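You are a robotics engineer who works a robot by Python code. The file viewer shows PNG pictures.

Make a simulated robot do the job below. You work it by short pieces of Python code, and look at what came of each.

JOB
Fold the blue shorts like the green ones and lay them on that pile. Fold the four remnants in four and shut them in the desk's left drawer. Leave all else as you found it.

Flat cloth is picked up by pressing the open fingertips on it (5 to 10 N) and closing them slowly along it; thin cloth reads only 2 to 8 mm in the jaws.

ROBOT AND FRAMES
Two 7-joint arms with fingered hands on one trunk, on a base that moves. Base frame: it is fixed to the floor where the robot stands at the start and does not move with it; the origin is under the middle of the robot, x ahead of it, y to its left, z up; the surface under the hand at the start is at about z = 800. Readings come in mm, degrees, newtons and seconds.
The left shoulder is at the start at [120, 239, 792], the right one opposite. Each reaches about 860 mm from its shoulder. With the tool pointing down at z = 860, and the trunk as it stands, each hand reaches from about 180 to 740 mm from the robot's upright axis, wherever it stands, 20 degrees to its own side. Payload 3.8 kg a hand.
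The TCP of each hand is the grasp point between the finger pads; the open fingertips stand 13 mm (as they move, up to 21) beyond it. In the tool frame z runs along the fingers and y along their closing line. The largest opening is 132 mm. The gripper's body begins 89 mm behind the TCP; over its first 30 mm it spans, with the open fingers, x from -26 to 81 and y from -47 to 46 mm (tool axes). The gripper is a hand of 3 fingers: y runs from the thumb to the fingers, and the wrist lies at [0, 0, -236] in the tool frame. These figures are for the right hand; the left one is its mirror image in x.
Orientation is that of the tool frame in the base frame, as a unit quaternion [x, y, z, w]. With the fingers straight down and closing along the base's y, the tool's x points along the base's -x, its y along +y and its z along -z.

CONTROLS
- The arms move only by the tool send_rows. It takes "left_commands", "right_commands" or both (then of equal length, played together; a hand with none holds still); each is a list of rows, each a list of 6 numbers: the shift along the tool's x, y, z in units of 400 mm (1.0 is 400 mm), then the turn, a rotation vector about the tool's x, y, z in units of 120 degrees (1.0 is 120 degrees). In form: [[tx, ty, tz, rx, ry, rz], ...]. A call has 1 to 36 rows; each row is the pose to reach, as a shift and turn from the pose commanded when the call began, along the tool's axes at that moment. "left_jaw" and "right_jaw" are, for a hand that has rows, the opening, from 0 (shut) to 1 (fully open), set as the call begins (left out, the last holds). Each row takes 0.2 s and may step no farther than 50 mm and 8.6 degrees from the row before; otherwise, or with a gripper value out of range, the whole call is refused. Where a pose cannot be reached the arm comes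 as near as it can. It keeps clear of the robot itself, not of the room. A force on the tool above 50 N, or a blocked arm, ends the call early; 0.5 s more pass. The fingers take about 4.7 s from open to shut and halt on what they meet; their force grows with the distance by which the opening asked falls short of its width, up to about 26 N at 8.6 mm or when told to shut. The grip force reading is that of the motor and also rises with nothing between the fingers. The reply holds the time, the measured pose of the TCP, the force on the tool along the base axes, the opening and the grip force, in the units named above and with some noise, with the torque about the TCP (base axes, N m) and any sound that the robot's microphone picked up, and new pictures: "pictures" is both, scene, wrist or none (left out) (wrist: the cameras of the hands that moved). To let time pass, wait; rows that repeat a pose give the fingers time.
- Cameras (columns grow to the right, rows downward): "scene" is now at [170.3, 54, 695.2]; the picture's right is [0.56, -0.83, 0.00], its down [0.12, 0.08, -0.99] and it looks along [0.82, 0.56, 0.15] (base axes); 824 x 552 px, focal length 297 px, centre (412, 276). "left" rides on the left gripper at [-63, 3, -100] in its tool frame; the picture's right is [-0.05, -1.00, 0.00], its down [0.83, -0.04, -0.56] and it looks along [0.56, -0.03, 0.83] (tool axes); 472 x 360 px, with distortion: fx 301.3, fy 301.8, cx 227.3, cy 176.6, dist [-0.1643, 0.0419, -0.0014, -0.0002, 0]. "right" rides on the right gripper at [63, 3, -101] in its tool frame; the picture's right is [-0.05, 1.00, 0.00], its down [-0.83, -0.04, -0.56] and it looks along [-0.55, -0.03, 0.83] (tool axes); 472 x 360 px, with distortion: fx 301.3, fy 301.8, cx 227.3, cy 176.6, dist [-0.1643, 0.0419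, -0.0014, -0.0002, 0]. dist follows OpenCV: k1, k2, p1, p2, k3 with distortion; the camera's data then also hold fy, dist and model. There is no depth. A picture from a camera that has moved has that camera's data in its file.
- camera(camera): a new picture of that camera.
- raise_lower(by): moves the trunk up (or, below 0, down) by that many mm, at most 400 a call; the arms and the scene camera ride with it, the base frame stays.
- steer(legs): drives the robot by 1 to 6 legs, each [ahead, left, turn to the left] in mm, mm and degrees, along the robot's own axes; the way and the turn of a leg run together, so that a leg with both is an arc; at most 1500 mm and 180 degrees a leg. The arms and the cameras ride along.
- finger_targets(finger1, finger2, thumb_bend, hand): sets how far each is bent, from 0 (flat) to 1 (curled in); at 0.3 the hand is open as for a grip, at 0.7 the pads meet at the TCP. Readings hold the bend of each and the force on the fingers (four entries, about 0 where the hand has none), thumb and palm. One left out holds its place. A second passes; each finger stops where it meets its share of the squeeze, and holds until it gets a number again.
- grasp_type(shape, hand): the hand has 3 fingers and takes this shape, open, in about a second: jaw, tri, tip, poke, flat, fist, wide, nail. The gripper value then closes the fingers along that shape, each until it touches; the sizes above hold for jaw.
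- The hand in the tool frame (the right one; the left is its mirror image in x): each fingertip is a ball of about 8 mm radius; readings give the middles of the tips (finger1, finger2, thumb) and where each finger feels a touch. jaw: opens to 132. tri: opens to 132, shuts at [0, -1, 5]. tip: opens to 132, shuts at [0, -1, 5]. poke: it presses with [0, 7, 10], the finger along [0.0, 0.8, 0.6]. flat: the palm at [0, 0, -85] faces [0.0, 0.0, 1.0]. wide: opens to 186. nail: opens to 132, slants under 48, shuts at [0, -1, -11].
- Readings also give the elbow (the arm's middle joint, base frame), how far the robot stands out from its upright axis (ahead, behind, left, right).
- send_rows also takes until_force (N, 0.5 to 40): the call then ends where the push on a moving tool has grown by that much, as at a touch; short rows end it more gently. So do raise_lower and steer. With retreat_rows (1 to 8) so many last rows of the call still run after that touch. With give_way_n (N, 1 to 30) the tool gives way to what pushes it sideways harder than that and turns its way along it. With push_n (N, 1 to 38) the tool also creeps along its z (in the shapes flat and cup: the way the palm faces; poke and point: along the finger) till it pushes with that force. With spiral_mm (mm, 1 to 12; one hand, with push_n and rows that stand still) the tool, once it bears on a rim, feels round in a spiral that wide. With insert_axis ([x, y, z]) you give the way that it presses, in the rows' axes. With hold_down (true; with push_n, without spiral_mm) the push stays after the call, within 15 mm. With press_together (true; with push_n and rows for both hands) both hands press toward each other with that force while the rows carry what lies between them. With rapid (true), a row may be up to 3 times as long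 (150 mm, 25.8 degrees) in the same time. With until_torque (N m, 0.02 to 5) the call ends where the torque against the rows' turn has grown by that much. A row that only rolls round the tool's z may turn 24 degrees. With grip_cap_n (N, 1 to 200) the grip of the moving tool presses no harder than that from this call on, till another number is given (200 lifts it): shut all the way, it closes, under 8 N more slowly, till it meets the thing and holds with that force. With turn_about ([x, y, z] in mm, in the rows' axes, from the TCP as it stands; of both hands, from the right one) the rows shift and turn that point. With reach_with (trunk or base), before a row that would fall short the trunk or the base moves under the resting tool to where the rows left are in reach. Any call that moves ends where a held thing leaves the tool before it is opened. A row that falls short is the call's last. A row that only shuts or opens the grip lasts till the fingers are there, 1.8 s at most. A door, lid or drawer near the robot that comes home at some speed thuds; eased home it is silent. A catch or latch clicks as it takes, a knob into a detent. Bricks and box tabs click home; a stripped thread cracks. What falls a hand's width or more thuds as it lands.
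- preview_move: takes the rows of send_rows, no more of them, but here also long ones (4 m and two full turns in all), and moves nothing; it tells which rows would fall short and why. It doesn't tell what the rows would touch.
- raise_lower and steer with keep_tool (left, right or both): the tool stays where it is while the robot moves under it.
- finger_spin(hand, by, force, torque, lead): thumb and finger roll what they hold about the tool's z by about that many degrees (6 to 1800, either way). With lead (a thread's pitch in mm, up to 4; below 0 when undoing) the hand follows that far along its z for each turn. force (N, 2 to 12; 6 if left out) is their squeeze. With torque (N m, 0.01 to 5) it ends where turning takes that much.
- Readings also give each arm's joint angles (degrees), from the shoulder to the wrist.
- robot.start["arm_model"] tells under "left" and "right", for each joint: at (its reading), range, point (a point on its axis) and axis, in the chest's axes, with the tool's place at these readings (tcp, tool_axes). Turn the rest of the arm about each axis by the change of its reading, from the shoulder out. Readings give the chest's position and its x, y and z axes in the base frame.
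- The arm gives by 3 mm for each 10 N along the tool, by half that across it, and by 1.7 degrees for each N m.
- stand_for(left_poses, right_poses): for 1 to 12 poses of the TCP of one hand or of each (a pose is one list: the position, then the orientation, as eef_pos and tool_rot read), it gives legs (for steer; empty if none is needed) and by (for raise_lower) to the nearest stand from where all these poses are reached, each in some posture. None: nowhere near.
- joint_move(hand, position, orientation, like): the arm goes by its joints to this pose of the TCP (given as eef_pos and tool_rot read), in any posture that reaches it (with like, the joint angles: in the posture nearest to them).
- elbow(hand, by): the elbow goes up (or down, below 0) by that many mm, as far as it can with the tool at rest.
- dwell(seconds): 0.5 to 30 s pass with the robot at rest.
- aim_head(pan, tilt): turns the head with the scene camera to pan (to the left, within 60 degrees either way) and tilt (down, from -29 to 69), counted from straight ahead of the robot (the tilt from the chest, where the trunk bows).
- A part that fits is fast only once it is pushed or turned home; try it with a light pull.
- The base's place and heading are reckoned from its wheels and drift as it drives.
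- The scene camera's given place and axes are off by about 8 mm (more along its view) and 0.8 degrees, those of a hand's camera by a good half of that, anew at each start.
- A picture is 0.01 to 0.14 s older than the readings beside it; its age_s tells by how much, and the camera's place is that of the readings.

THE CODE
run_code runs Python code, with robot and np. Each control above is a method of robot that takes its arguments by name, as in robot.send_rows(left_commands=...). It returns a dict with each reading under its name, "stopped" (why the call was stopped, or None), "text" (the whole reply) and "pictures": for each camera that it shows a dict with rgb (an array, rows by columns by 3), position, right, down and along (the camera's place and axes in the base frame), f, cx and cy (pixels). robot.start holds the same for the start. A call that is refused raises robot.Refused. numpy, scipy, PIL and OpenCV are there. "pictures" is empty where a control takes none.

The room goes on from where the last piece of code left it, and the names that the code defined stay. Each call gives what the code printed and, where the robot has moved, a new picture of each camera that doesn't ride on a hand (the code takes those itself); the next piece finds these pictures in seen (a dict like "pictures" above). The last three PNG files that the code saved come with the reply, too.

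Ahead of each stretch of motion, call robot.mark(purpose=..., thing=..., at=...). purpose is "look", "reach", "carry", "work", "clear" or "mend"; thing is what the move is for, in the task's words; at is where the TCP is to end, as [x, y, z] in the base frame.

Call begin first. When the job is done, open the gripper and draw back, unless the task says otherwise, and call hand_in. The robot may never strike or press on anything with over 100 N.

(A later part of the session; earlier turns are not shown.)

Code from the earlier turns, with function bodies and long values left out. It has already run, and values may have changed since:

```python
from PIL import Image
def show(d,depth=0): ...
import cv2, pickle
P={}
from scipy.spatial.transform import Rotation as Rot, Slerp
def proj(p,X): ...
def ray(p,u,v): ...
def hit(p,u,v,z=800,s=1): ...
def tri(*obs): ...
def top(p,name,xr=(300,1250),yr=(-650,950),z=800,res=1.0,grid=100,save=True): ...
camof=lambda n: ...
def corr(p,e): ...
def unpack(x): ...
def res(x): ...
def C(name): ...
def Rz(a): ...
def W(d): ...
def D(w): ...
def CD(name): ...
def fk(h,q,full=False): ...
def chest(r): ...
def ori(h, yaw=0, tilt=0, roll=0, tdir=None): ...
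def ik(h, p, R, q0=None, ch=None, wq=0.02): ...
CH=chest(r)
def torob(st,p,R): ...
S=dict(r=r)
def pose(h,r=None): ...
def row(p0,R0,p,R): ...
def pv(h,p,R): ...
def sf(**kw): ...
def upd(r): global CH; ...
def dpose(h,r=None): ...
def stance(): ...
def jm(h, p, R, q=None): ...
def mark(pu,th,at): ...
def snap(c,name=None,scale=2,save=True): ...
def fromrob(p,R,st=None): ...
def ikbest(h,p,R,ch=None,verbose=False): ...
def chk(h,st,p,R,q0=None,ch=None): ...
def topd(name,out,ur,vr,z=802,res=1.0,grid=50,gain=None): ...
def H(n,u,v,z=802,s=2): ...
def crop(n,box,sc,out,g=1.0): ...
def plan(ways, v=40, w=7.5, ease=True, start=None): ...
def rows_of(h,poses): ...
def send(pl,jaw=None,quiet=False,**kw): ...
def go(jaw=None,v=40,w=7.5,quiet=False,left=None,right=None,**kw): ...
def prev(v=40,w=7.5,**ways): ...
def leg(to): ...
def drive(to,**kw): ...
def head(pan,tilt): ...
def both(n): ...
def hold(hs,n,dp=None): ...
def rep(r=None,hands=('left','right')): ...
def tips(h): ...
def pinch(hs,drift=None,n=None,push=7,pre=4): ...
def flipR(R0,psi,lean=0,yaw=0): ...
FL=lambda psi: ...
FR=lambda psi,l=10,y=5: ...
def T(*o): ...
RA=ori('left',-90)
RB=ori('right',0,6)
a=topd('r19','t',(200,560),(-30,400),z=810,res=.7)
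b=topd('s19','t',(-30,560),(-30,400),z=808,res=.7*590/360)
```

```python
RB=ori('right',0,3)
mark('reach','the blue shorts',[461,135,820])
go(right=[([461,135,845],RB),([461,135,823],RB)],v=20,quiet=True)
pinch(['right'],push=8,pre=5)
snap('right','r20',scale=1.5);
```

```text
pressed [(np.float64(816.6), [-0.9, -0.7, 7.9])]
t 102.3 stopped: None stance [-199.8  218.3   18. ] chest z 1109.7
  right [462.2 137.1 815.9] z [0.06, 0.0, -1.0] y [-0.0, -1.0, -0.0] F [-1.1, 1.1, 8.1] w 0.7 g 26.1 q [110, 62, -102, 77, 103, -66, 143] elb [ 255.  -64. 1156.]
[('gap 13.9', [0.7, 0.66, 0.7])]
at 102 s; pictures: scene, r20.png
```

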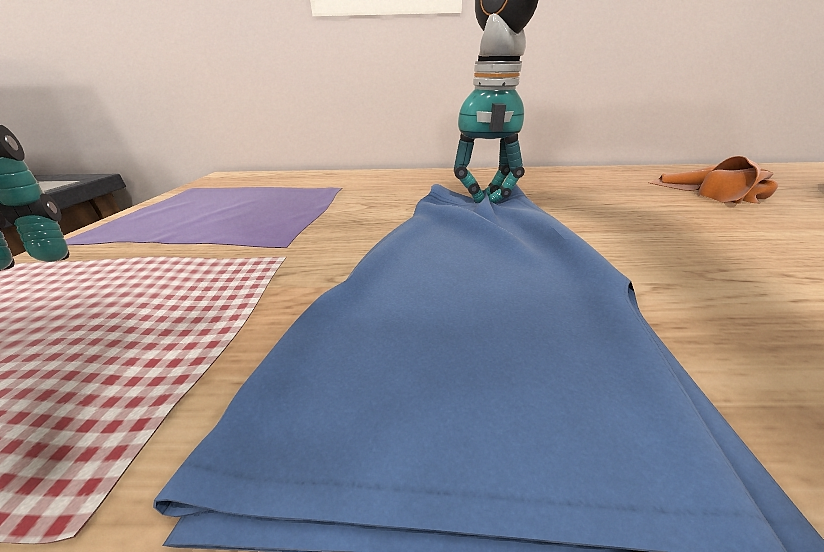

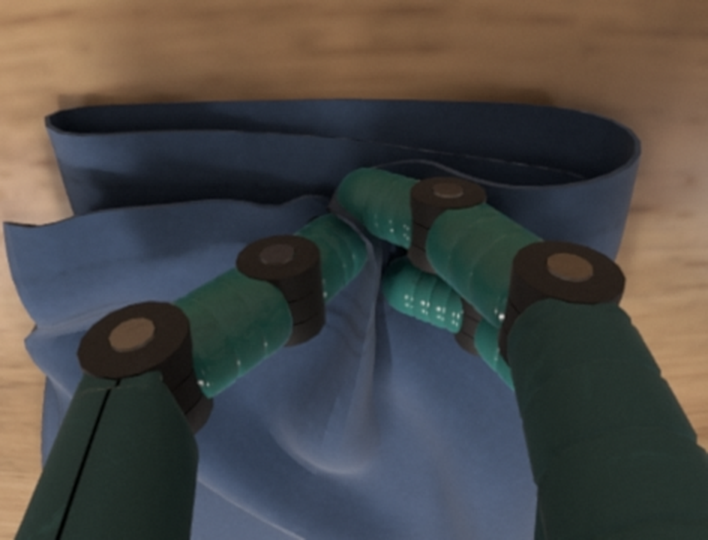

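```python
mark('work','the blue shorts',[455,137,855])
go(right=[([456,137,855],RB)],v=14); print(tips('right'))
snap('right','r21',scale=1.5); snap('scene','s21',save=False); crop('s21',(380,120,600,280),4,'c');
```

```text
t 103.5 stopped: None stance [-199.8  218.3   18. ] chest z 1109.6
  right [455.9 135.3 850.7] z [0.04, -0.01, -1.0] y [0.0, -1.0, 0.01] F [-0.3, -0.1, -0.9] w 0.0 g 26.4 q [113, 65, -100, 79, 104, -70, 143] elb [ 250.  -72. 1173.]
('gap 13.9', [0.69, 0.65, 0.7])
at 104 s; pictures: scene, r21.png, c.png
```

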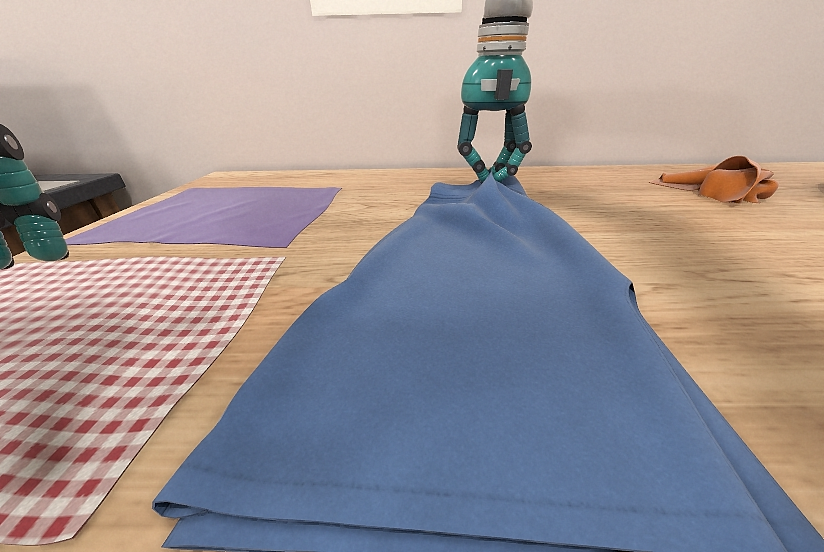

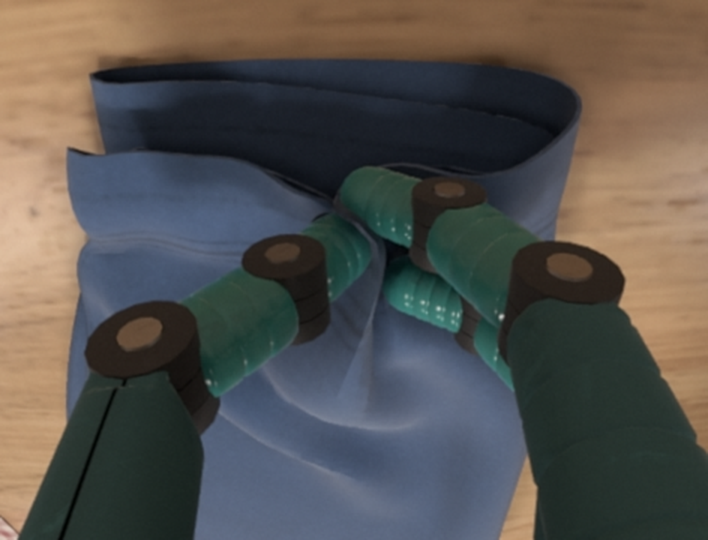

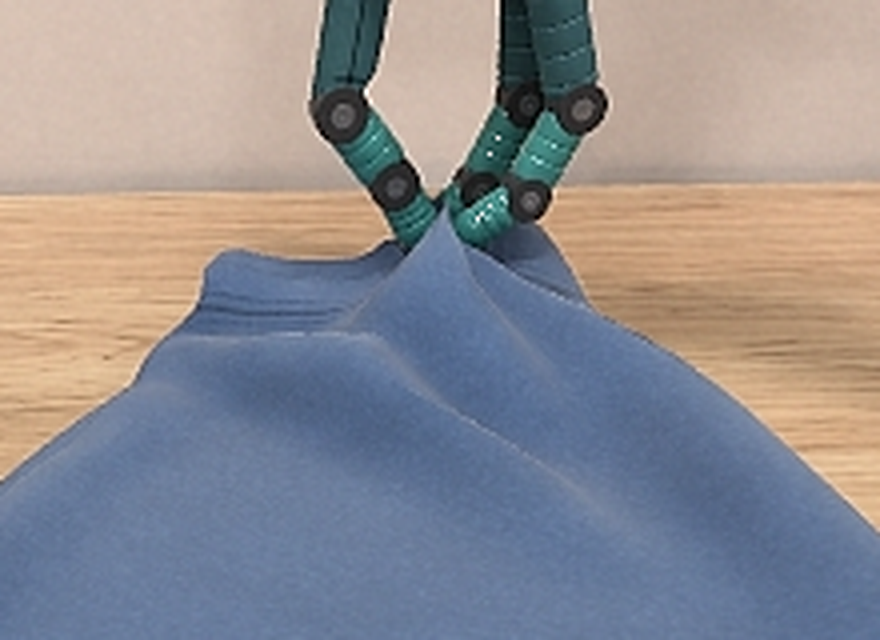

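```python
print('before',H('r19',202,115,815,2),H('r19',719,117,822,2),'upper',H('r19',124,232,818,2))
print('pinched',H('r20',47,117,815,1.5),H('r20',640,145,822,1.5),'upper',H('r20',5,224,818,1.5))
print('lifted',H('r21',91,75,815,1.5),H('r21',581,105,822,1.5),'upper',H('r21',68,150,818,1.5))
crop('r20',(150,70,380,250),5,'c',1.3);
```

```text
before [502.2 212.9 815. ] [493.5  52.6 822. ] upper [467.4 248.4 818. ]
pinched [504.4 204.7 815. ] [491.9  65.5 822. ] upper [478.9 225.5 818. ]
lifted [503.1 207.1 815. ] [487.4  61.8 822. ] upper [481.8 220.2 818. ]
at 104 s; pictures: c.png
```

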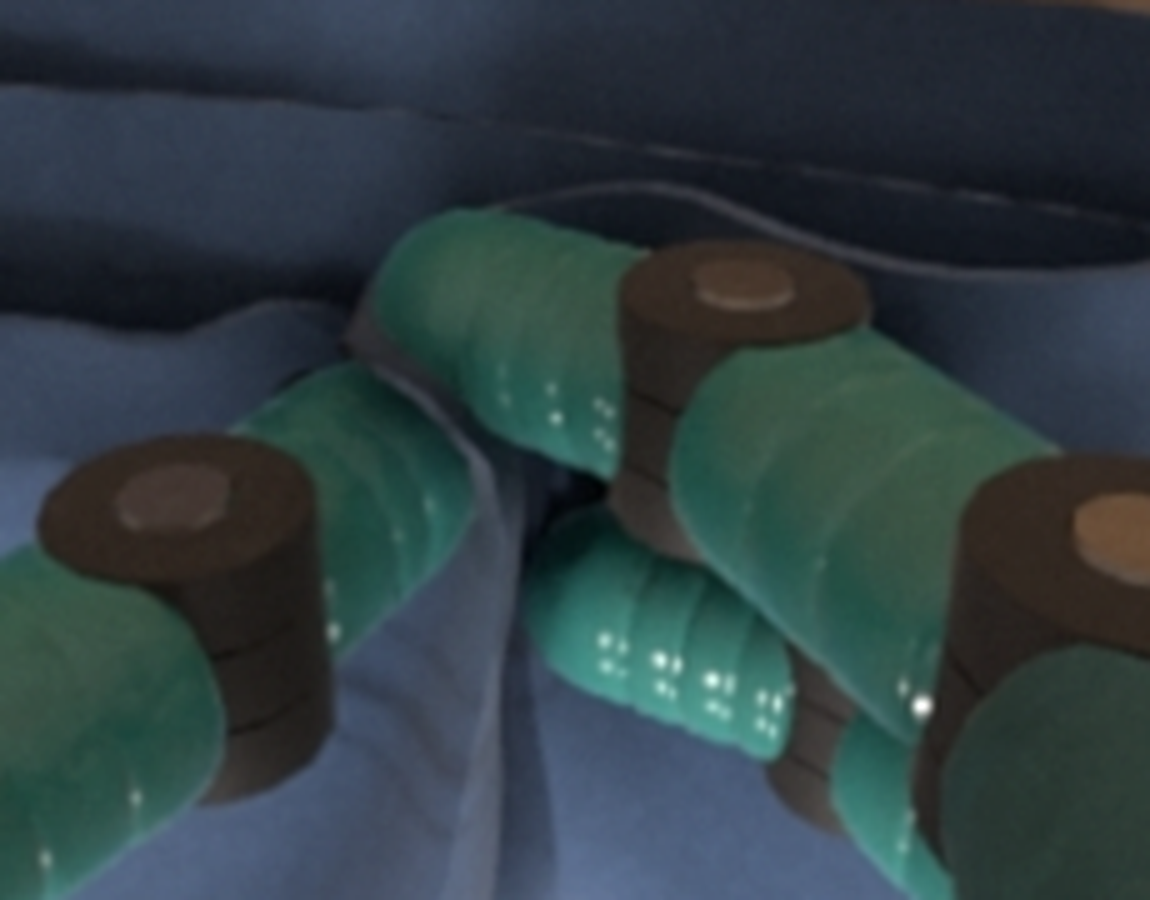

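```python
mark('mend','the blue shorts',[476,122,826])
go(right=[([470,124,845],RB),([477,122,824],RB)],v=12,quiet=True)
mark('clear','the blue shorts',[470,125,890])
send(hold(['right'],8),jaw=dict(right=62),quiet=True)
go(right=[([468,130,895],RB)],v=25)
snap('right','r22',scale=1.5);
```

```text
t 108.6 stopped: None stance [-199.8  218.3   18. ] chest z 1109.5
  right [468.3 129.8 894.9] z [0.05, 0.0, -1.0] y [-0.0, -1.0, -0.0] F [-0.4, -0.1, -0.5] w 62.2 g 0.0 q [117, 66, -99, 77, 106, -75, 140] elb [ 245.  -75. 1189.]
at 109 s; pictures: scene, r22.png
```

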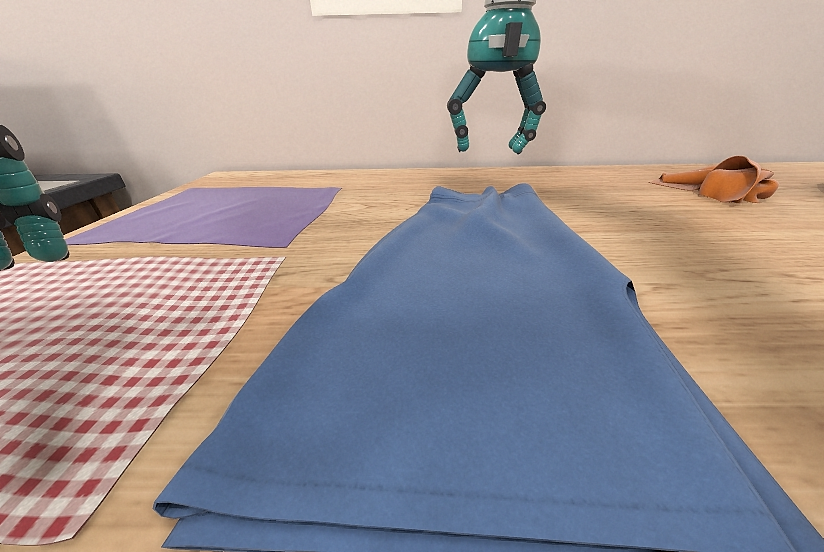

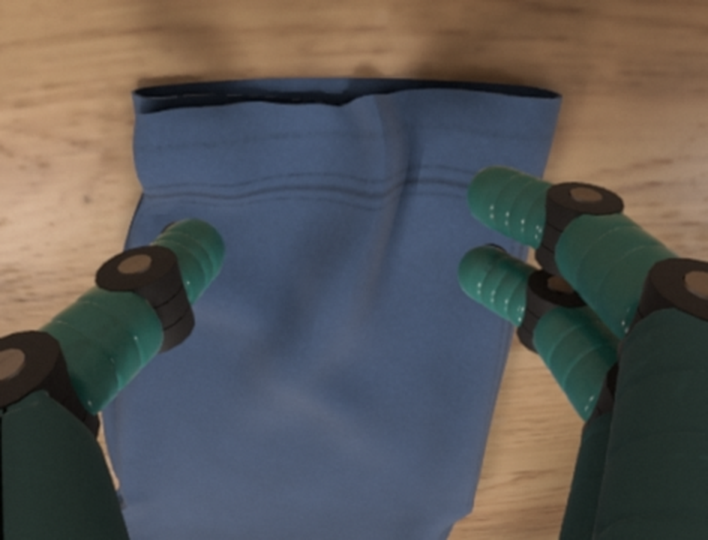

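```python
mark('reach','the blue shorts',[118,227,840])
drive((-470,227,0))
head(0,28)
RL=ori('left',-90); RR=ori('right',90)
go(left=[([40,335,880],RL),([118,330,845],RL)],right=[([130,60,880],ori('right',50)),([118,125,845],RR)],jaw=dict(left=30,right=30),v=30,w=7)
both(23); snap('scene','s23',save=False)
```

```text
t 110.8 stopped: None stance [-473.3  230.2    0.4] chest z 1109.7
  left [-127.1  351.4  900.7] z [0.0, -0.0, -1.0] y [0.98, 0.21, 0.0] F [0.0, 0.2, 0.3] w 79.6 g 0.1 q [99, 62, -64, 135, 94, -92, 107] elb [-131.  651. 1123.]
  right [138.9 -58.9 895.5] z [0.05, -0.01, -1.0] y [-0.3, -0.95, -0.0] F [-0.2, 0.4, -0.2] w 62.2 g 0.0 q [117, 66, -99, 77, 106, -75, 140] elb [-134. -187. 1189.]
t 115.9 stopped: None stance [-473.7  230.3    0.4] chest z 1109.6
  left [118.2 330.7 844.8] z [0.0, 0.0, -1.0] y [1.0, 0.0, 0.0] F [0.3, 0.1, 0.2] w 30.3 g 0.1 q [100, 42, -70, 74, 85, -89, 53] elb [ -85.  550. 1088.]
  right [117.8 125.3 845. ] z [-0.0, -0.0, -1.0] y [1.0, -0.0, -0.0] F [-0.2, 0.2, -0.1] w 29.2 g 0.1 q [112, 45, -91, 74, 100, -77, 53] elb [ -82.  -87. 1145.]
at 116 s; pictures: scene, both.png
```

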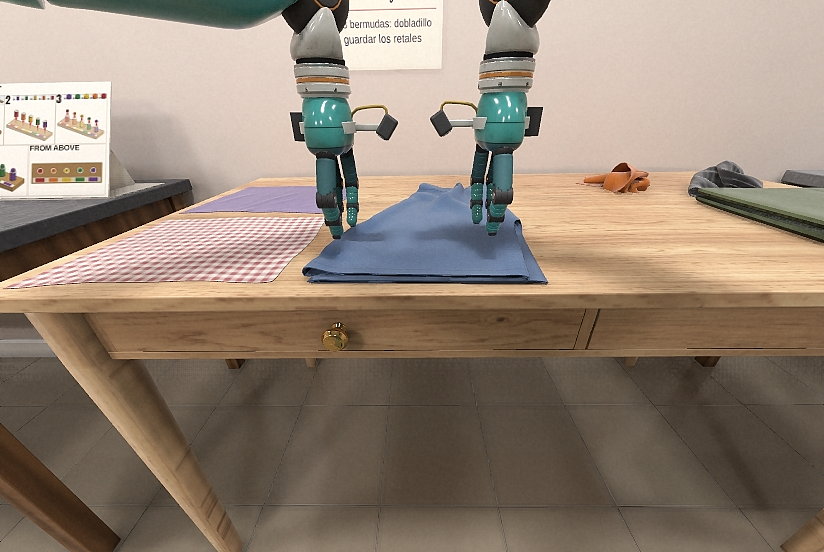

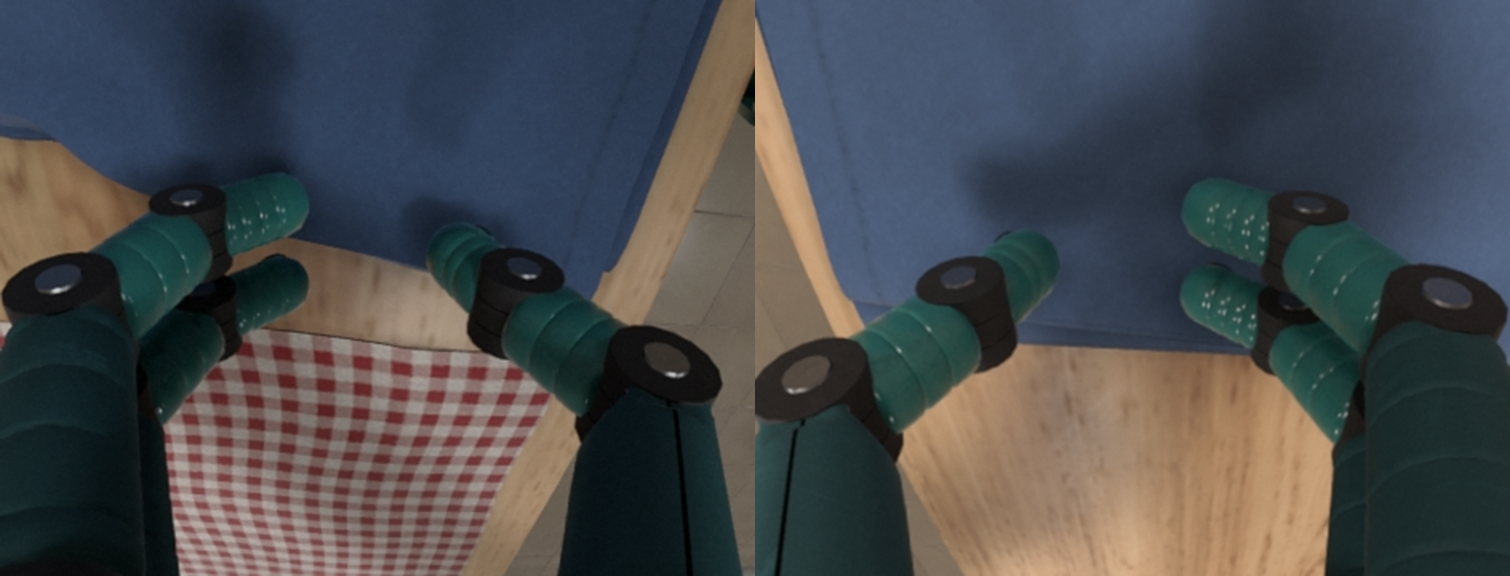

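```python
LM={n:D0 for n,D0 in dict(dFL=[742,744,801],dFR=[742,-745,801],dNL=[0,744,801],dNR=[0,-744,801],kL=[13,338,722.5],kR=[13,-334,722.5],rNR=[28,402,802],rNL=[13,727,802],rFR=[289,400,802],pNR=[316,410,802],pFR=[581,396,802],gFL=[372,-376,826],gNL=[95,-375,826]).items()}
def over(name,sc=2,box=None,extra=None,out='o'):
    q=CD(name); im=cv2.resize(P[name]['rgb'],None,fx=sc,fy=sc,interpolation=cv2.INTER_CUBIC)
    f=lambda X:(proj(q,X)+.5)*sc-.5
    for n,X in {**LM,**(extra or {})}.items():
        uv=f(np.array(X,float))
        if np.all(np.isfinite(uv)) and abs(uv).max()<5000: cv2.circle(im,tuple(int(round(x)) for x in uv),4,(255,0,0),1)
    for a,b in(([0,-744,801],[0,744,801]),([742,-744,801],[742,744,801]),([0,744,801],[742,744,801]),([0,-744,801],[742,-744,801])):
        for uv in f(np.linspace(a,b,75)):
            if np.all(np.isfinite(uv)) and abs(uv).max()<5000: cv2.circle(im,tuple(int(round(x)) for x in uv),1,(0,255,255),-1)
    if box: im=im[box[1]*sc:box[3]*sc,box[0]*sc:box[2]*sc]
    Image.fromarray(im).save(out+'.png')
over('s23',2,(0,160,824,370))
print(H('l23',754,35,801,1.6),H('l23',470,560,801,1.6),H('r23',0,100,801,1.6),H('r23',1000-755,570,801,1.6))
```

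```text
[  3.3 273.3 801. ] [ 33.  596.2 801. ] [  8.  168.7 801. ] [  25.5 -130.4  801. ]
at 116 s; pictures: o.png
```

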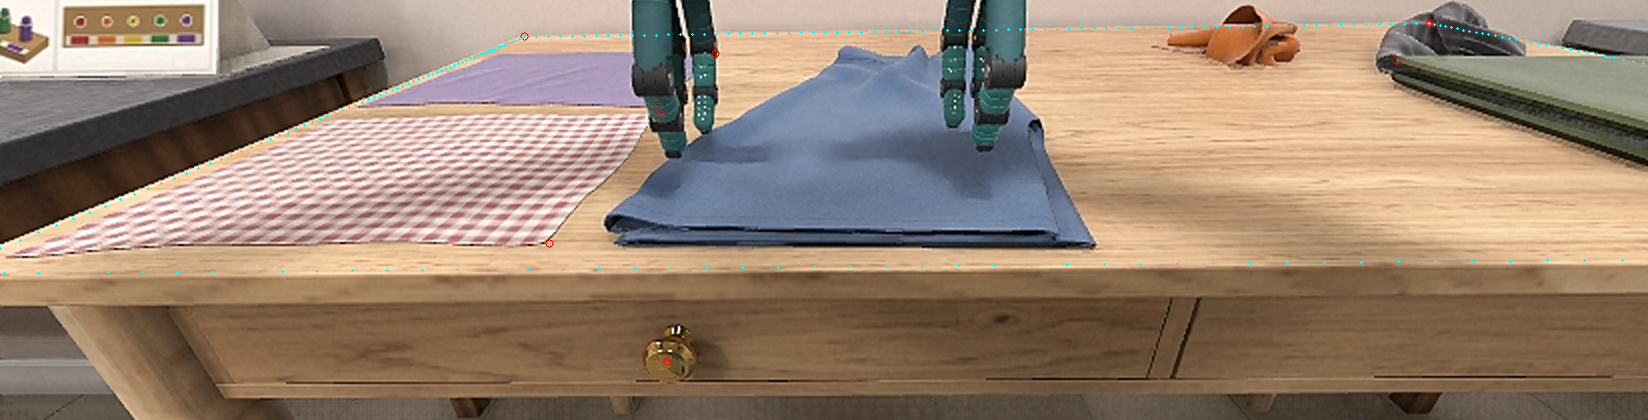

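```python
mark('work','the blue shorts',[38,322,818])
go(left=[([118,322,821],RL)],right=[([118,123,821],RR)],v=14,quiet=True)
send(hold(['left','right'],3),push_n=5)
send(hold(['left','right'],5,dict(left=[-40,0,0],right=[-40,0,0])),push_n=5)
snap('scene','s24',save=False); crop('s24',(250,160,600,340),4,'c');
```

```text
t 118.0 stopped: None stance [-473.6  230.3    0.4] chest z 1109.7
  left [118.4 322.  818.6] z [0.0, -0.0, -1.0] y [1.0, 0.0, 0.0] F [0.5, -0.1, 1.5] w 29.9 g 0.2 q [98, 40, -70, 72, 83, -87, 53] elb [ -84.  543. 1073.]
  right [118.2 122.9 815.8] z [0.0, 0.0, -1.0] y [1.0, 0.0, 0.0] F [0.0, 0.2, 2.7] w 29.2 g 0.1 q [109, 44, -91, 74, 98, -74, 52] elb [ -80.  -87. 1128.]
t 119.6 stopped: None stance [-473.6  230.3    0.4] chest z 1109.6
  left [ 78.5 321.3 817.7] z [0.01, -0.01, -1.0] y [1.0, 0.0, 0.01] F [2.0, -0.1, 4.7] w 31.3 g 0.0 q [96, 44, -70, 85, 82, -87, 61] elb [ -93.  569. 1069.]
  right [ 79.8 123.2 815.4] z [0.01, 0.0, -1.0] y [1.0, 0.0, 0.01] F [2.1, 0.6, 3.6] w 30.9 g 0.2 q [109, 48, -92, 86, 96, -73, 60] elb [ -88. -112. 1135.]
at 120 s; pictures: scene, c.png
```

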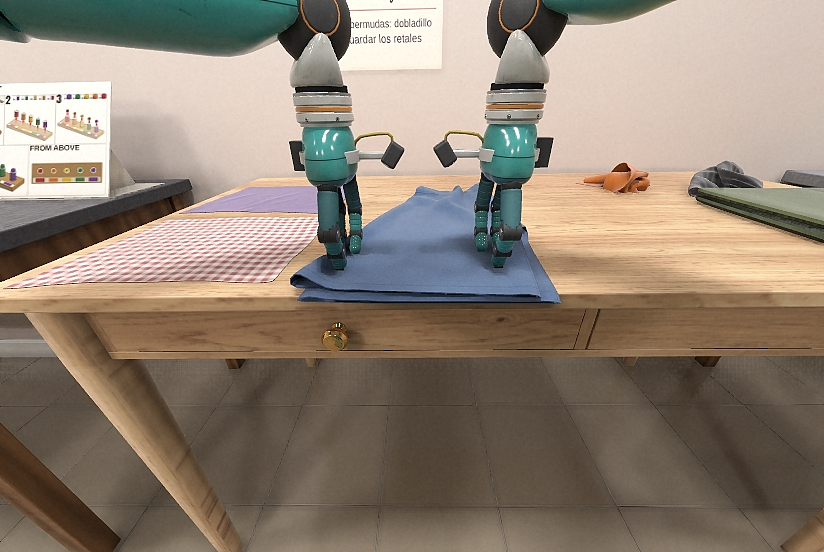

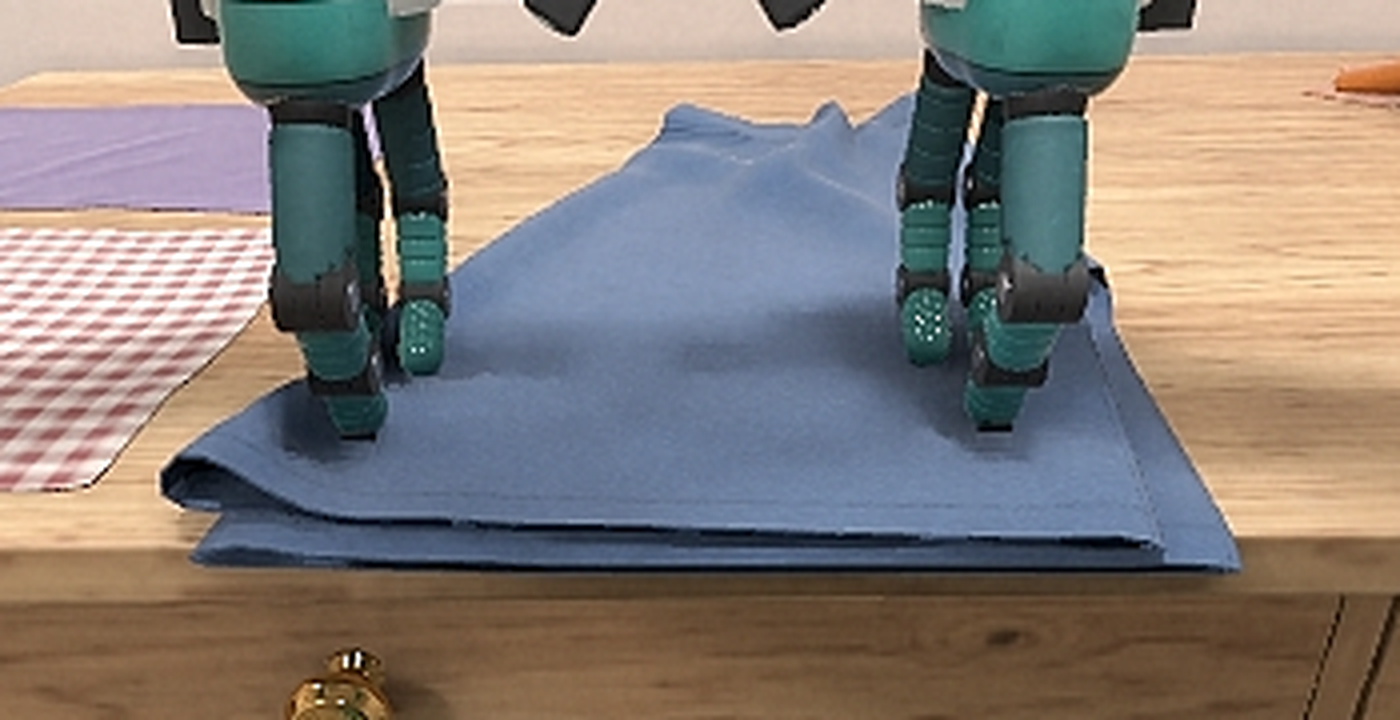

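```python
send(hold(['left','right'],5,dict(left=[-41,0,0],right=[-41,0,0])),push_n=5)
def pitchR(R0,a): return Rot.from_euler('y',-a,degrees=True)*R0   # fingers lean toward +u by a
GL=lambda a,yaw=0: Rz(yaw)*pitchR(ori('left',-90),a)
GR=lambda a,yaw=0: Rz(yaw)*pitchR(ori('right',90),a)
chk('left',stance(),[-25,330,800],GL(78,-8),S['r']['left_joint angles']); chk('right',stance(),[-25,122,800],GR(78,8),S['r']['right_joint angles'])
chk('left',stance(),[-95,330,815],GL(78,-8),S['r']['left_joint angles'])
mark('reach','the blue shorts',[-95,330,815])
WL=[([30,322,850],GL(8)),([-60,330,865],GL(50,-5)),([-92,336,815],GL(78,-8))]
WR=[([30,123,850],GR(8)),([-60,120,865],GR(50,5)),([-92,114,815],GR(78,8))]
prev(left=WL,right=WR,v=25,w=7)
```

```text
t 121.3 stopped: None stance [-473.7  230.3    0.4] chest z 1109.6
  left [ 37.  321.3 817.7] z [0.0, -0.01, -1.0] y [1.0, 0.0, 0.0] F [1.8, -0.4, 5.0] w 29.6 g 0.2 q [94, 47, -69, 96, 82, -88, 68] elb [-100.  589. 1067.]
  right [ 39.1 123.9 815.1] z [0.01, 0.0, -1.0] y [1.0, 0.0, 0.01] F [2.0, 0.8, 4.9] w 30.3 g 0.1 q [109, 52, -92, 97, 93, -72, 68] elb [ -95. -129. 1140.]
left rob [449.4  96.6 800. ] err 0.0 [  73.   47. -104.  130.  -38. -100.  109.] elbow [314. 394. 955.] wrist [221. 130. 849.]
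right rob [ 447.9 -111.4  800. ] err 0.0 [  73.   49. -105.  131.  -38. -100.  110.] elbow [ 309. -405.  959.] wrist [ 219. -142.  849.]
left rob [379.4  97.1 815. ] err 0.1 [  53.   46.  -94.  139.  -53. -100.   92.] elbow [235. 417. 888.] wrist [151. 131. 864.]
13 rows: ['left hand would fall short: row 8, 9, 10, 11, 12, 13 (row 8: joint 4, 6 at its end (1 is at the shoulder); short by 13.0 mm and 6.0 degrees; another posture of the arm reaches the last pose; with reach_with the robot looks for a place from which the rows are in reach)', 'right hand would fall short: row 7, 8, 9, 10, 11, 12, 13 (row 7: joint 4 at its end (1 is at the shoulder); short by 7.0 mm and 3.0 degrees; another posture of the arm reaches the last pose; with reach_with the robot looks for a place from which the rows are in reach)']
at 122 s; pictures: scene
```

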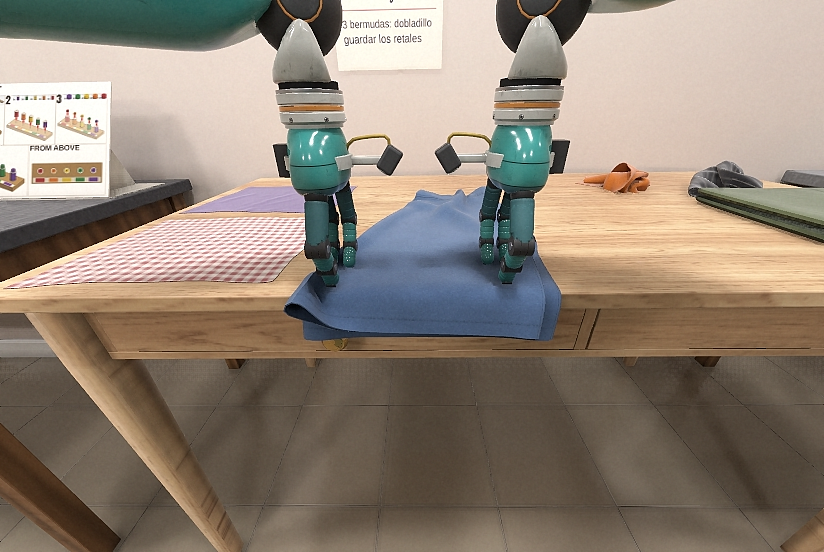

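```python
r=upd(robot.raise_lower(by=60)); rep(r); print(CH[0])
WL=[([-35,328,880],GL(32,-4)),([-68,334,835],GL(56,-8)),([-68,334,797],GL(60,-8)),([-28,330,795],GL(60,-8))]
WR=[([-35,122,880],GR(32,4)),([-68,116,835],GR(56,8)),([-68,116,797],GR(60,8)),([-28,121,795],GR(60,8))]
chk('left',stance(),*WL[2],S['r']['left_joint angles'])
prev(left=WL,right=WR,v=25,w=7)
```

```text
t 125.3 stopped: None stance [-473.7  230.3    0.4] chest z 1172.8
  left [ 36.7 322.1 872.6] z [-0.0, -0.0, -1.0] y [1.0, 0.0, -0.0] F [0.1, 0.3, -0.1] w 30.6 g 0.1 q [74, 34, -53, 84, 69, -99, 58] elb [-144.  559. 1075.]
  right [ 37.3 122.7 870.3] z [-0.0, 0.0, -1.0] y [1.0, 0.0, -0.0] F [-0.3, 0.4, -0.1] w 29.6 g 0.0 q [79, 41, -64, 86, 78, -90, 60] elb [-138. -120. 1112.]
[  -2.9   -1.1 1172.8]
left rob [406.4 100.9 797. ] err 0.0 [ 46.  46. -85. 128. -24. -84.  95.] elbow [215. 423. 977.] wrist [204. 131. 915.]
13 rows: ['every row is in reach']
at 126 s; pictures: scene
```

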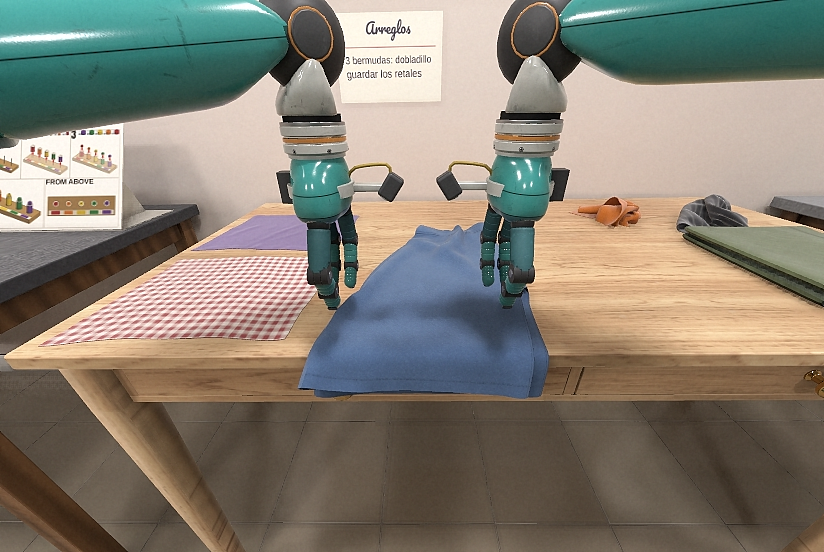

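```python
both(25); snap('scene','s25',save=False); crop('s25',(280,320,570,420),5,'c');
```

```text
at 126 s; pictures: both.png, c.png
```

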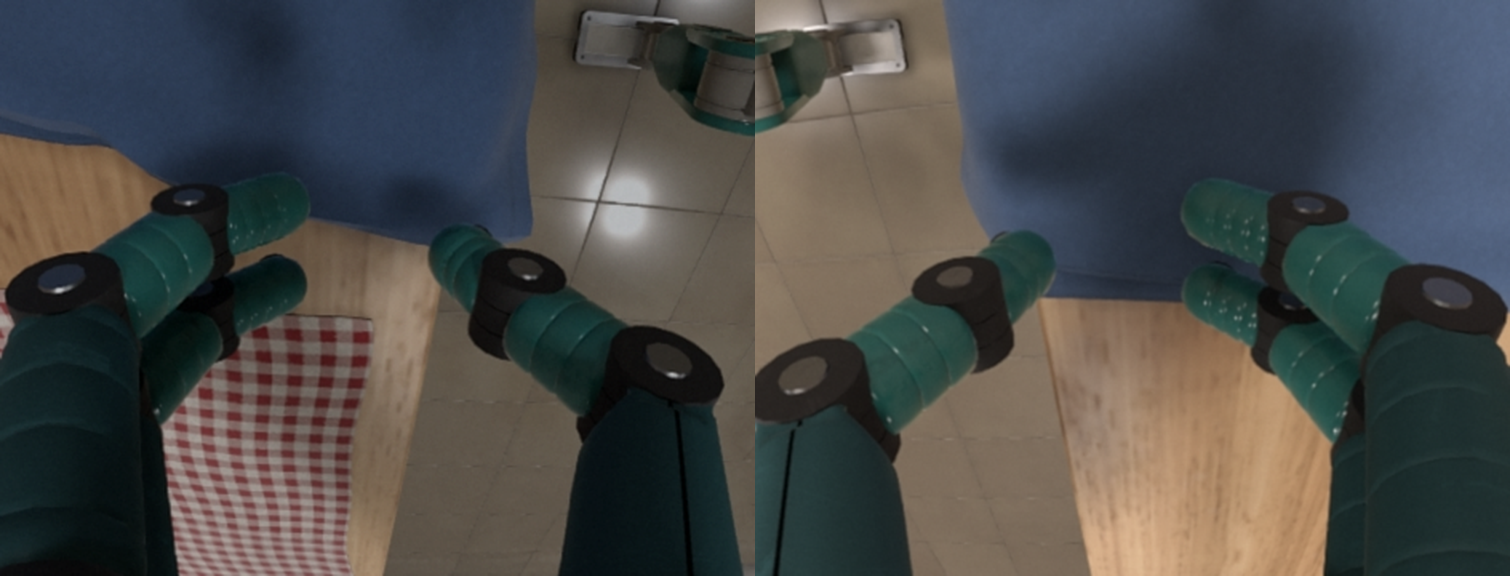

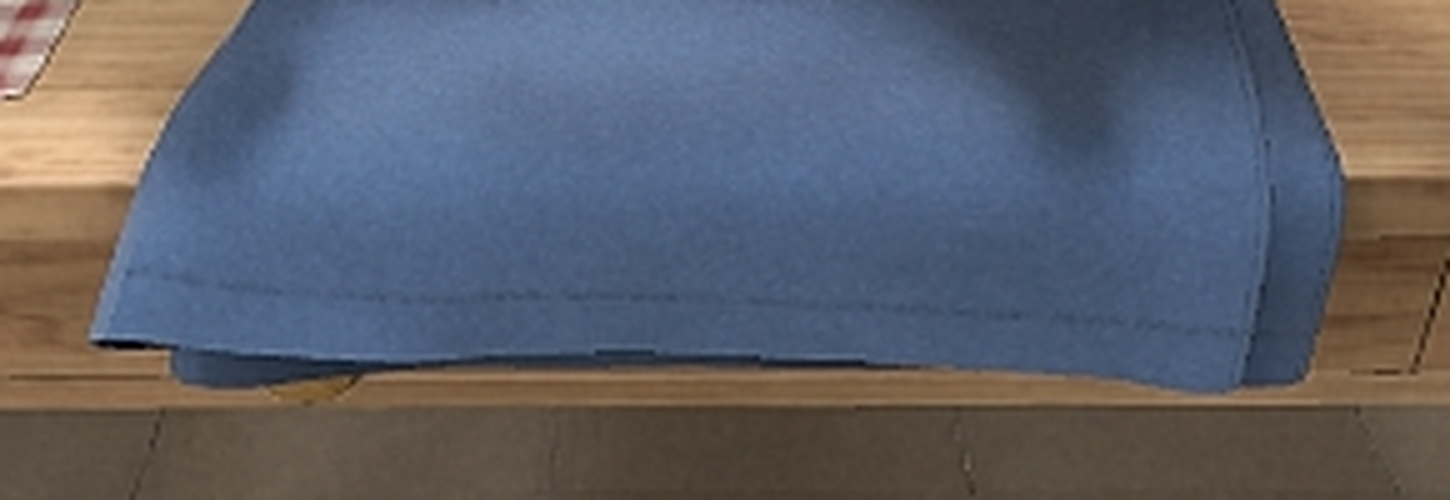

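```python
def HU(n,u,v,U,s=1):
    q=CD(n); d=ray(q,(u+.5)/s-.5,(v+.5)/s-.5); return q['position']+d*(U-q['position'][0])/d[0]
for nm,(a,b) in dict(upL=(92,342),loL=(200,387),upR=(1230,391),loR=(1305,380),mid=(650,366)).items():
    print(nm,[HU('s25',280+a/5,320+b/5,U) for U in(-10,-20,-30,-40)])
print(T(('s25',280+92/5,320+342/5,1),('l25',531,228,1.6)))
for z in(790,770,755): print(z,H('l25',530,120,z,1.6),H('r25',205,150,z,1.6),H('r25',193,10,z,1.6))
print('edge',H('l25',437,290,801,1.6),H('r25',1040-755,310,801,1.6))
```

```text
upL [array([-10. , 382.5, 752.6]), array([-20. , 376.8, 764.1]), array([-30. , 371. , 775.6]), array([-40. , 365.3, 787. ])]
loL [array([-10. , 357.5, 735.8]), array([-20. , 352.7, 747.9]), array([-30. , 347.9, 760. ]), array([-40. , 343.1, 772.1])]
upR [array([-10. ,  89.6, 733.1]), array([-20. ,  94.9, 745.3]), array([-30. , 100.1, 757.5]), array([-40. , 105.4, 769.7])]
loR [array([-10. ,  71. , 737.2]), array([-20. ,  77. , 749.2]), array([-30. ,  83. , 761.3]), array([-40. ,  89. , 773.3])]
mid [array([-10. , 239.8, 743.1]), array([-20. , 239.4, 755. ]), array([-30. , 239. , 766.8]), array([-40. , 238.6, 778.6])]
(array([-40.9, 361.6, 786.5]), array([3.6, 3.6]))
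790 [-27.2 308.1 790. ] [-23.  132.1 790. ] [-17.3 182.6 790. ]
770 [-34.5 313.  770. ] [-30.  126.2 770. ] [-23.7 182.2 770. ]
755 [-39.9 316.6 755. ] [-35.3 121.7 755. ] [-28.5 181.9 755. ]
edge [  1.6 384.2 801. ] [  0.4  61.5 801. ]
at 126 s; pictures: none, as the robot has not moved
```

```python
WL=[([-45,326,880],GL(35,-4)),([-66,330,830],GL(62,-8)),([-56,328,784],GL(72,-8))]
WR=[([-45,124,880],GR(35,4)),([-66,120,830],GR(62,8)),([-56,120,782],GR(72,8))]
o=prev(left=WL,right=WR,v=22,w=6)
if 'every row' in o['text']:
    mark('reach','the blue shorts',[-56,328,784])
    go(left=WL,right=WR,v=22,w=6,jaw=dict(left=90,right=90)); both(26)
```

```text
14 rows: ['every row is in reach']
t 129.4 stopped: None stance [-473.7  230.3    0.4] chest z 1172.6
  left [-55.  328.3 787.1] z [0.94, -0.13, -0.31] y [0.3, -0.04, 0.95] F [0.1, -0.2, 0.4] w 87.7 g 0.0 q [43, 42, -89, 118, -42, -82, 102] elb [-275.  643.  955.]
  right [-54.9 120.7 784.2] z [0.94, 0.13, -0.3] y [0.3, 0.04, 0.95] F [-1.2, -0.9, -0.9] w 88.1 g 0.1 q [50, 44, -98, 118, -40, -86, 109] elb [-244. -181.  979.]
at 129 s; pictures: scene, both.png
```

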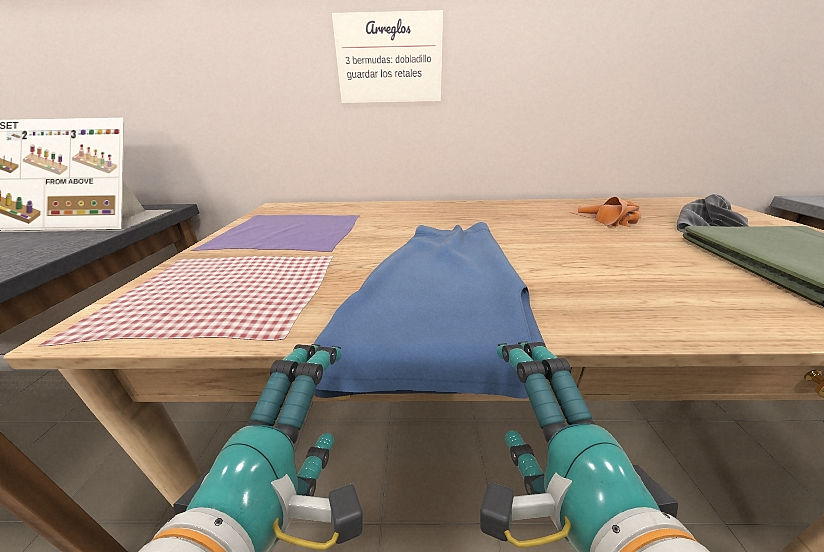

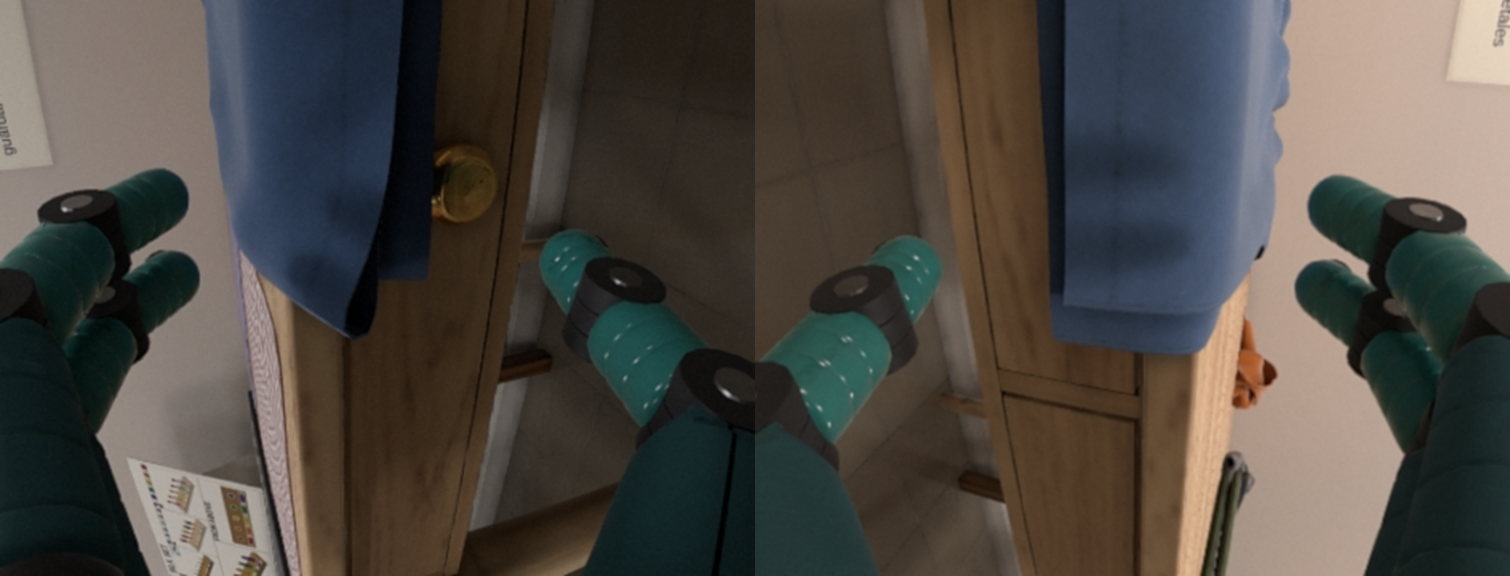

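```python
snap('scene','s26',save=False)
print('loL',T(('s25',280+178/5,320+380/5,1),('l26',427,279,1.6)))
print('upL',T(('s25',280+92/5,320+342/5,1),('l26',352,338,1.6),('l25',531,228,1.6)))
print('loR',T(('s25',280+1305/5,320+380/5,1),('r26',1055-755,339,1.6)))
print('upR',T(('s25',280+1240/5,320+389/5,1),('r26',1064-755,305,1.6)))
print('knob',T(('s23',334.5,341,1),('l26',470,186,1.6)))
def tipsD(h):
    p,R=dpose(h); return p+R.apply(np.array(S['r'][h+'_fingertips']))
print(tipsD('left'),tipsD('right'))
```

```text
loL (array([-25. , 354.7, 756.8]), array([0.6, 0.6]))
upL (array([-41. , 361.3, 787.7]), array([3.3, 0.9, 3.9]))
loR (array([-21.6,  77. , 750.4]), array([0.8, 0.8]))
upR (array([-31.9,  97.9, 759.9]), array([0.8, 0.8]))
knob (array([ 14.2, 335.6, 720.4]), array([1.2, 1.2]))
[[-36.1 312.8 835.5]
 [-32.2 337.2 836.1]
 [-67.2 328.7 735.2]] [[-35.3 134.9 832.5]
 [-32.5 111.4 833.4]
 [-67.5 119.4 731.4]]
at 129 s; pictures: none, as the robot has not moved
```

```python
gl,gr=GL(72,-8),GR(72,8)
mark('reach','the blue shorts',[-29,326,804])
r=go(left=[([-1,323,785],gl)],right=[([0,125,783],gr)],v=14)
def lin(pts,ns,R):
    out=[]
    for (a,b),n in zip(zip(pts[:-1],pts[1:]),ns):
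        out+=[(np.array(a,float)+(np.array(b,float)-np.array(a,float))*(i+1)/n,R) for i in range(n)]
    return out
if not r['stopped'] and abs(r['left_force'][0])<3 and abs(r['right_force'][0])<3:
    r=send(dict(left=lin([[-1,323,785],[-7,324,799],[-14,326,806],[-29,328,804],[-29,328,804]],[5,5,6,2],gl),
            right=lin([[0,125,783],[-7,124,799],[-14,123,806],[-29,122,804],[-29,122,804]],[5,5,6,2],gr)),jaw=dict(left=0,right=0))
    print(tips('left'),tips('right'))
both(27)
```

```text
t 131.5 stopped: None stance [-473.6  230.3    0.4] chest z 1172.5
  left [ -1.6 322.8 784.7] z [0.94, -0.13, -0.31] y [0.31, -0.04, 0.95] F [0.1, -0.4, 0.1] w 87.7 g 0.1 q [47, 41, -86, 111, -36, -76, 103] elb [-253.  632.  965.]
  right [  0.3 124.5 783.4] z [0.94, 0.13, -0.31] y [0.31, 0.04, 0.95] F [-1.2, -0.7, -1.1] w 88.1 g 0.0 q [54, 43, -94, 112, -34, -79, 111] elb [-224. -173.  993.]
t 135.6 stopped: None stance [-473.7  230.3    0.4] chest z 1172.6
  left [-29.3 327.7 803.4] z [0.94, -0.13, -0.31] y [0.3, -0.04, 0.95] F [-0.3, -0.9, 0.6] w 0.0 g 25.7 q [46, 43, -86, 118, -37, -80, 101] elb [-261.  644.  968.]
  right [-29.1 122.7 804.1] z [0.94, 0.13, -0.31] y [0.31, 0.04, 0.95] F [-1.2, -0.5, 0.0] w 0.0 g 26.0 q [53, 45, -95, 119, -35, -84, 108] elb [-231. -183.  995.]
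('gap 16.5', [0.7, 0.7, 0.7]) ('gap 15.5', [0.7, 0.71, 0.7])
at 136 s; pictures: scene, both.png
```

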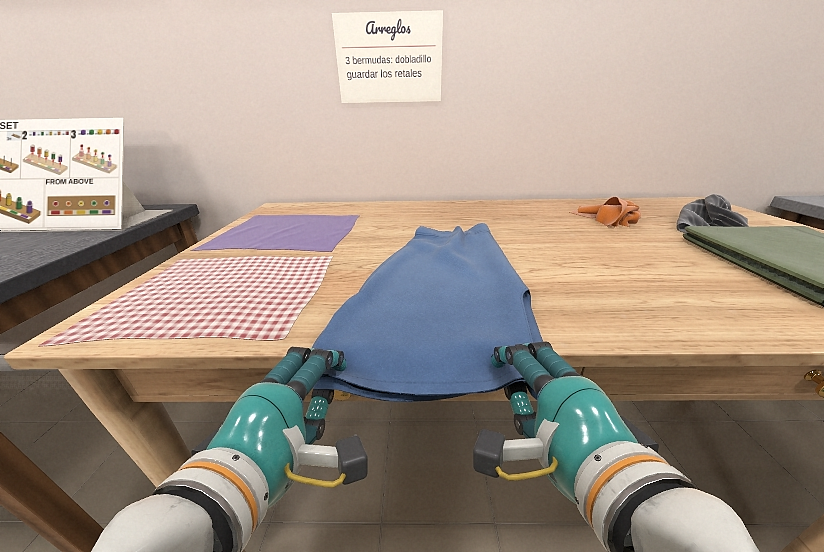

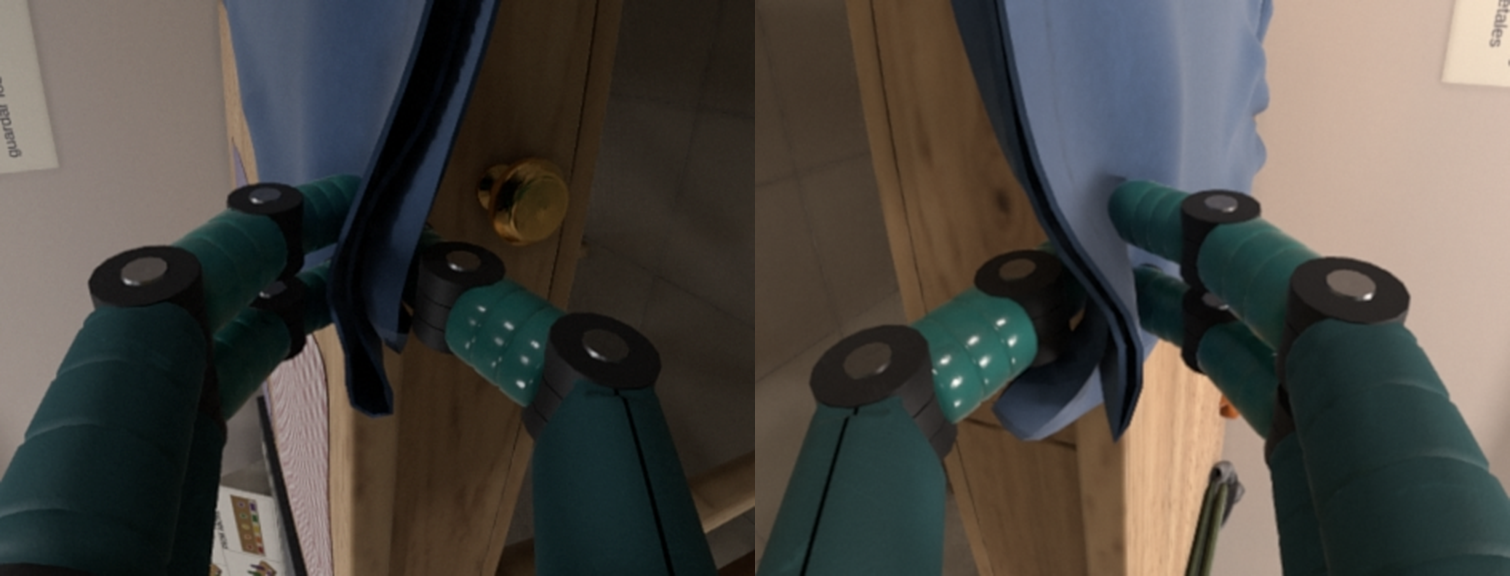

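```python
mark('work','the blue shorts',[255,327,925])
go(left=[([-18,328,850],GL(62,-8)),([40,328,925],GL(28,-4))],right=[([-18,122,850],GR(62,8)),([40,122,925],GR(28,4))],v=22,w=6)
snap('scene','s28',save=False); crop('s28',(200,150,640,450),2,'c')
drive((-255,230,0.4))
both(29)
```

```text
t 138.4 stopped: None stance [-473.7  230.3    0.4] chest z 1173.0
  left [ 39.8 327.2 925.5] z [0.47, -0.03, -0.88] y [0.88, -0.07, 0.47] F [-0.3, -2.8, -0.2] w 0.0 g 26.1 q [74, 47, -60, 113, 52, -88, 73] elb [-160.  619. 1107.]
  right [ 39.5 122.5 925.6] z [0.47, 0.04, -0.88] y [0.88, 0.06, 0.47] F [-0.1, 2.8, -1.2] w 0.0 g 26.6 q [83, 53, -71, 115, 56, -80, 79] elb [-156. -173. 1154.]
t 140.7 stopped: None stance [-250.2  229.9    0.3] chest z 1173.0
  left [261.7 325.5 924.5] z [0.47, -0.03, -0.88] y [0.88, -0.07, 0.47] F [-0.6, -2.6, 0.2] w 0.0 g 26.2 q [74, 47, -60, 113, 52, -88, 73] elb [  62.  617. 1107.]
  right [261.2 120.8 925.7] z [0.47, 0.03, -0.88] y [0.88, 0.06, 0.47] F [0.1, 2.2, -1.0] w 0.0 g 26.0 q [83, 53, -71, 114, 56, -80, 78] elb [  66. -173. 1155.]
at 141 s; pictures: scene, c.png, both.png
```

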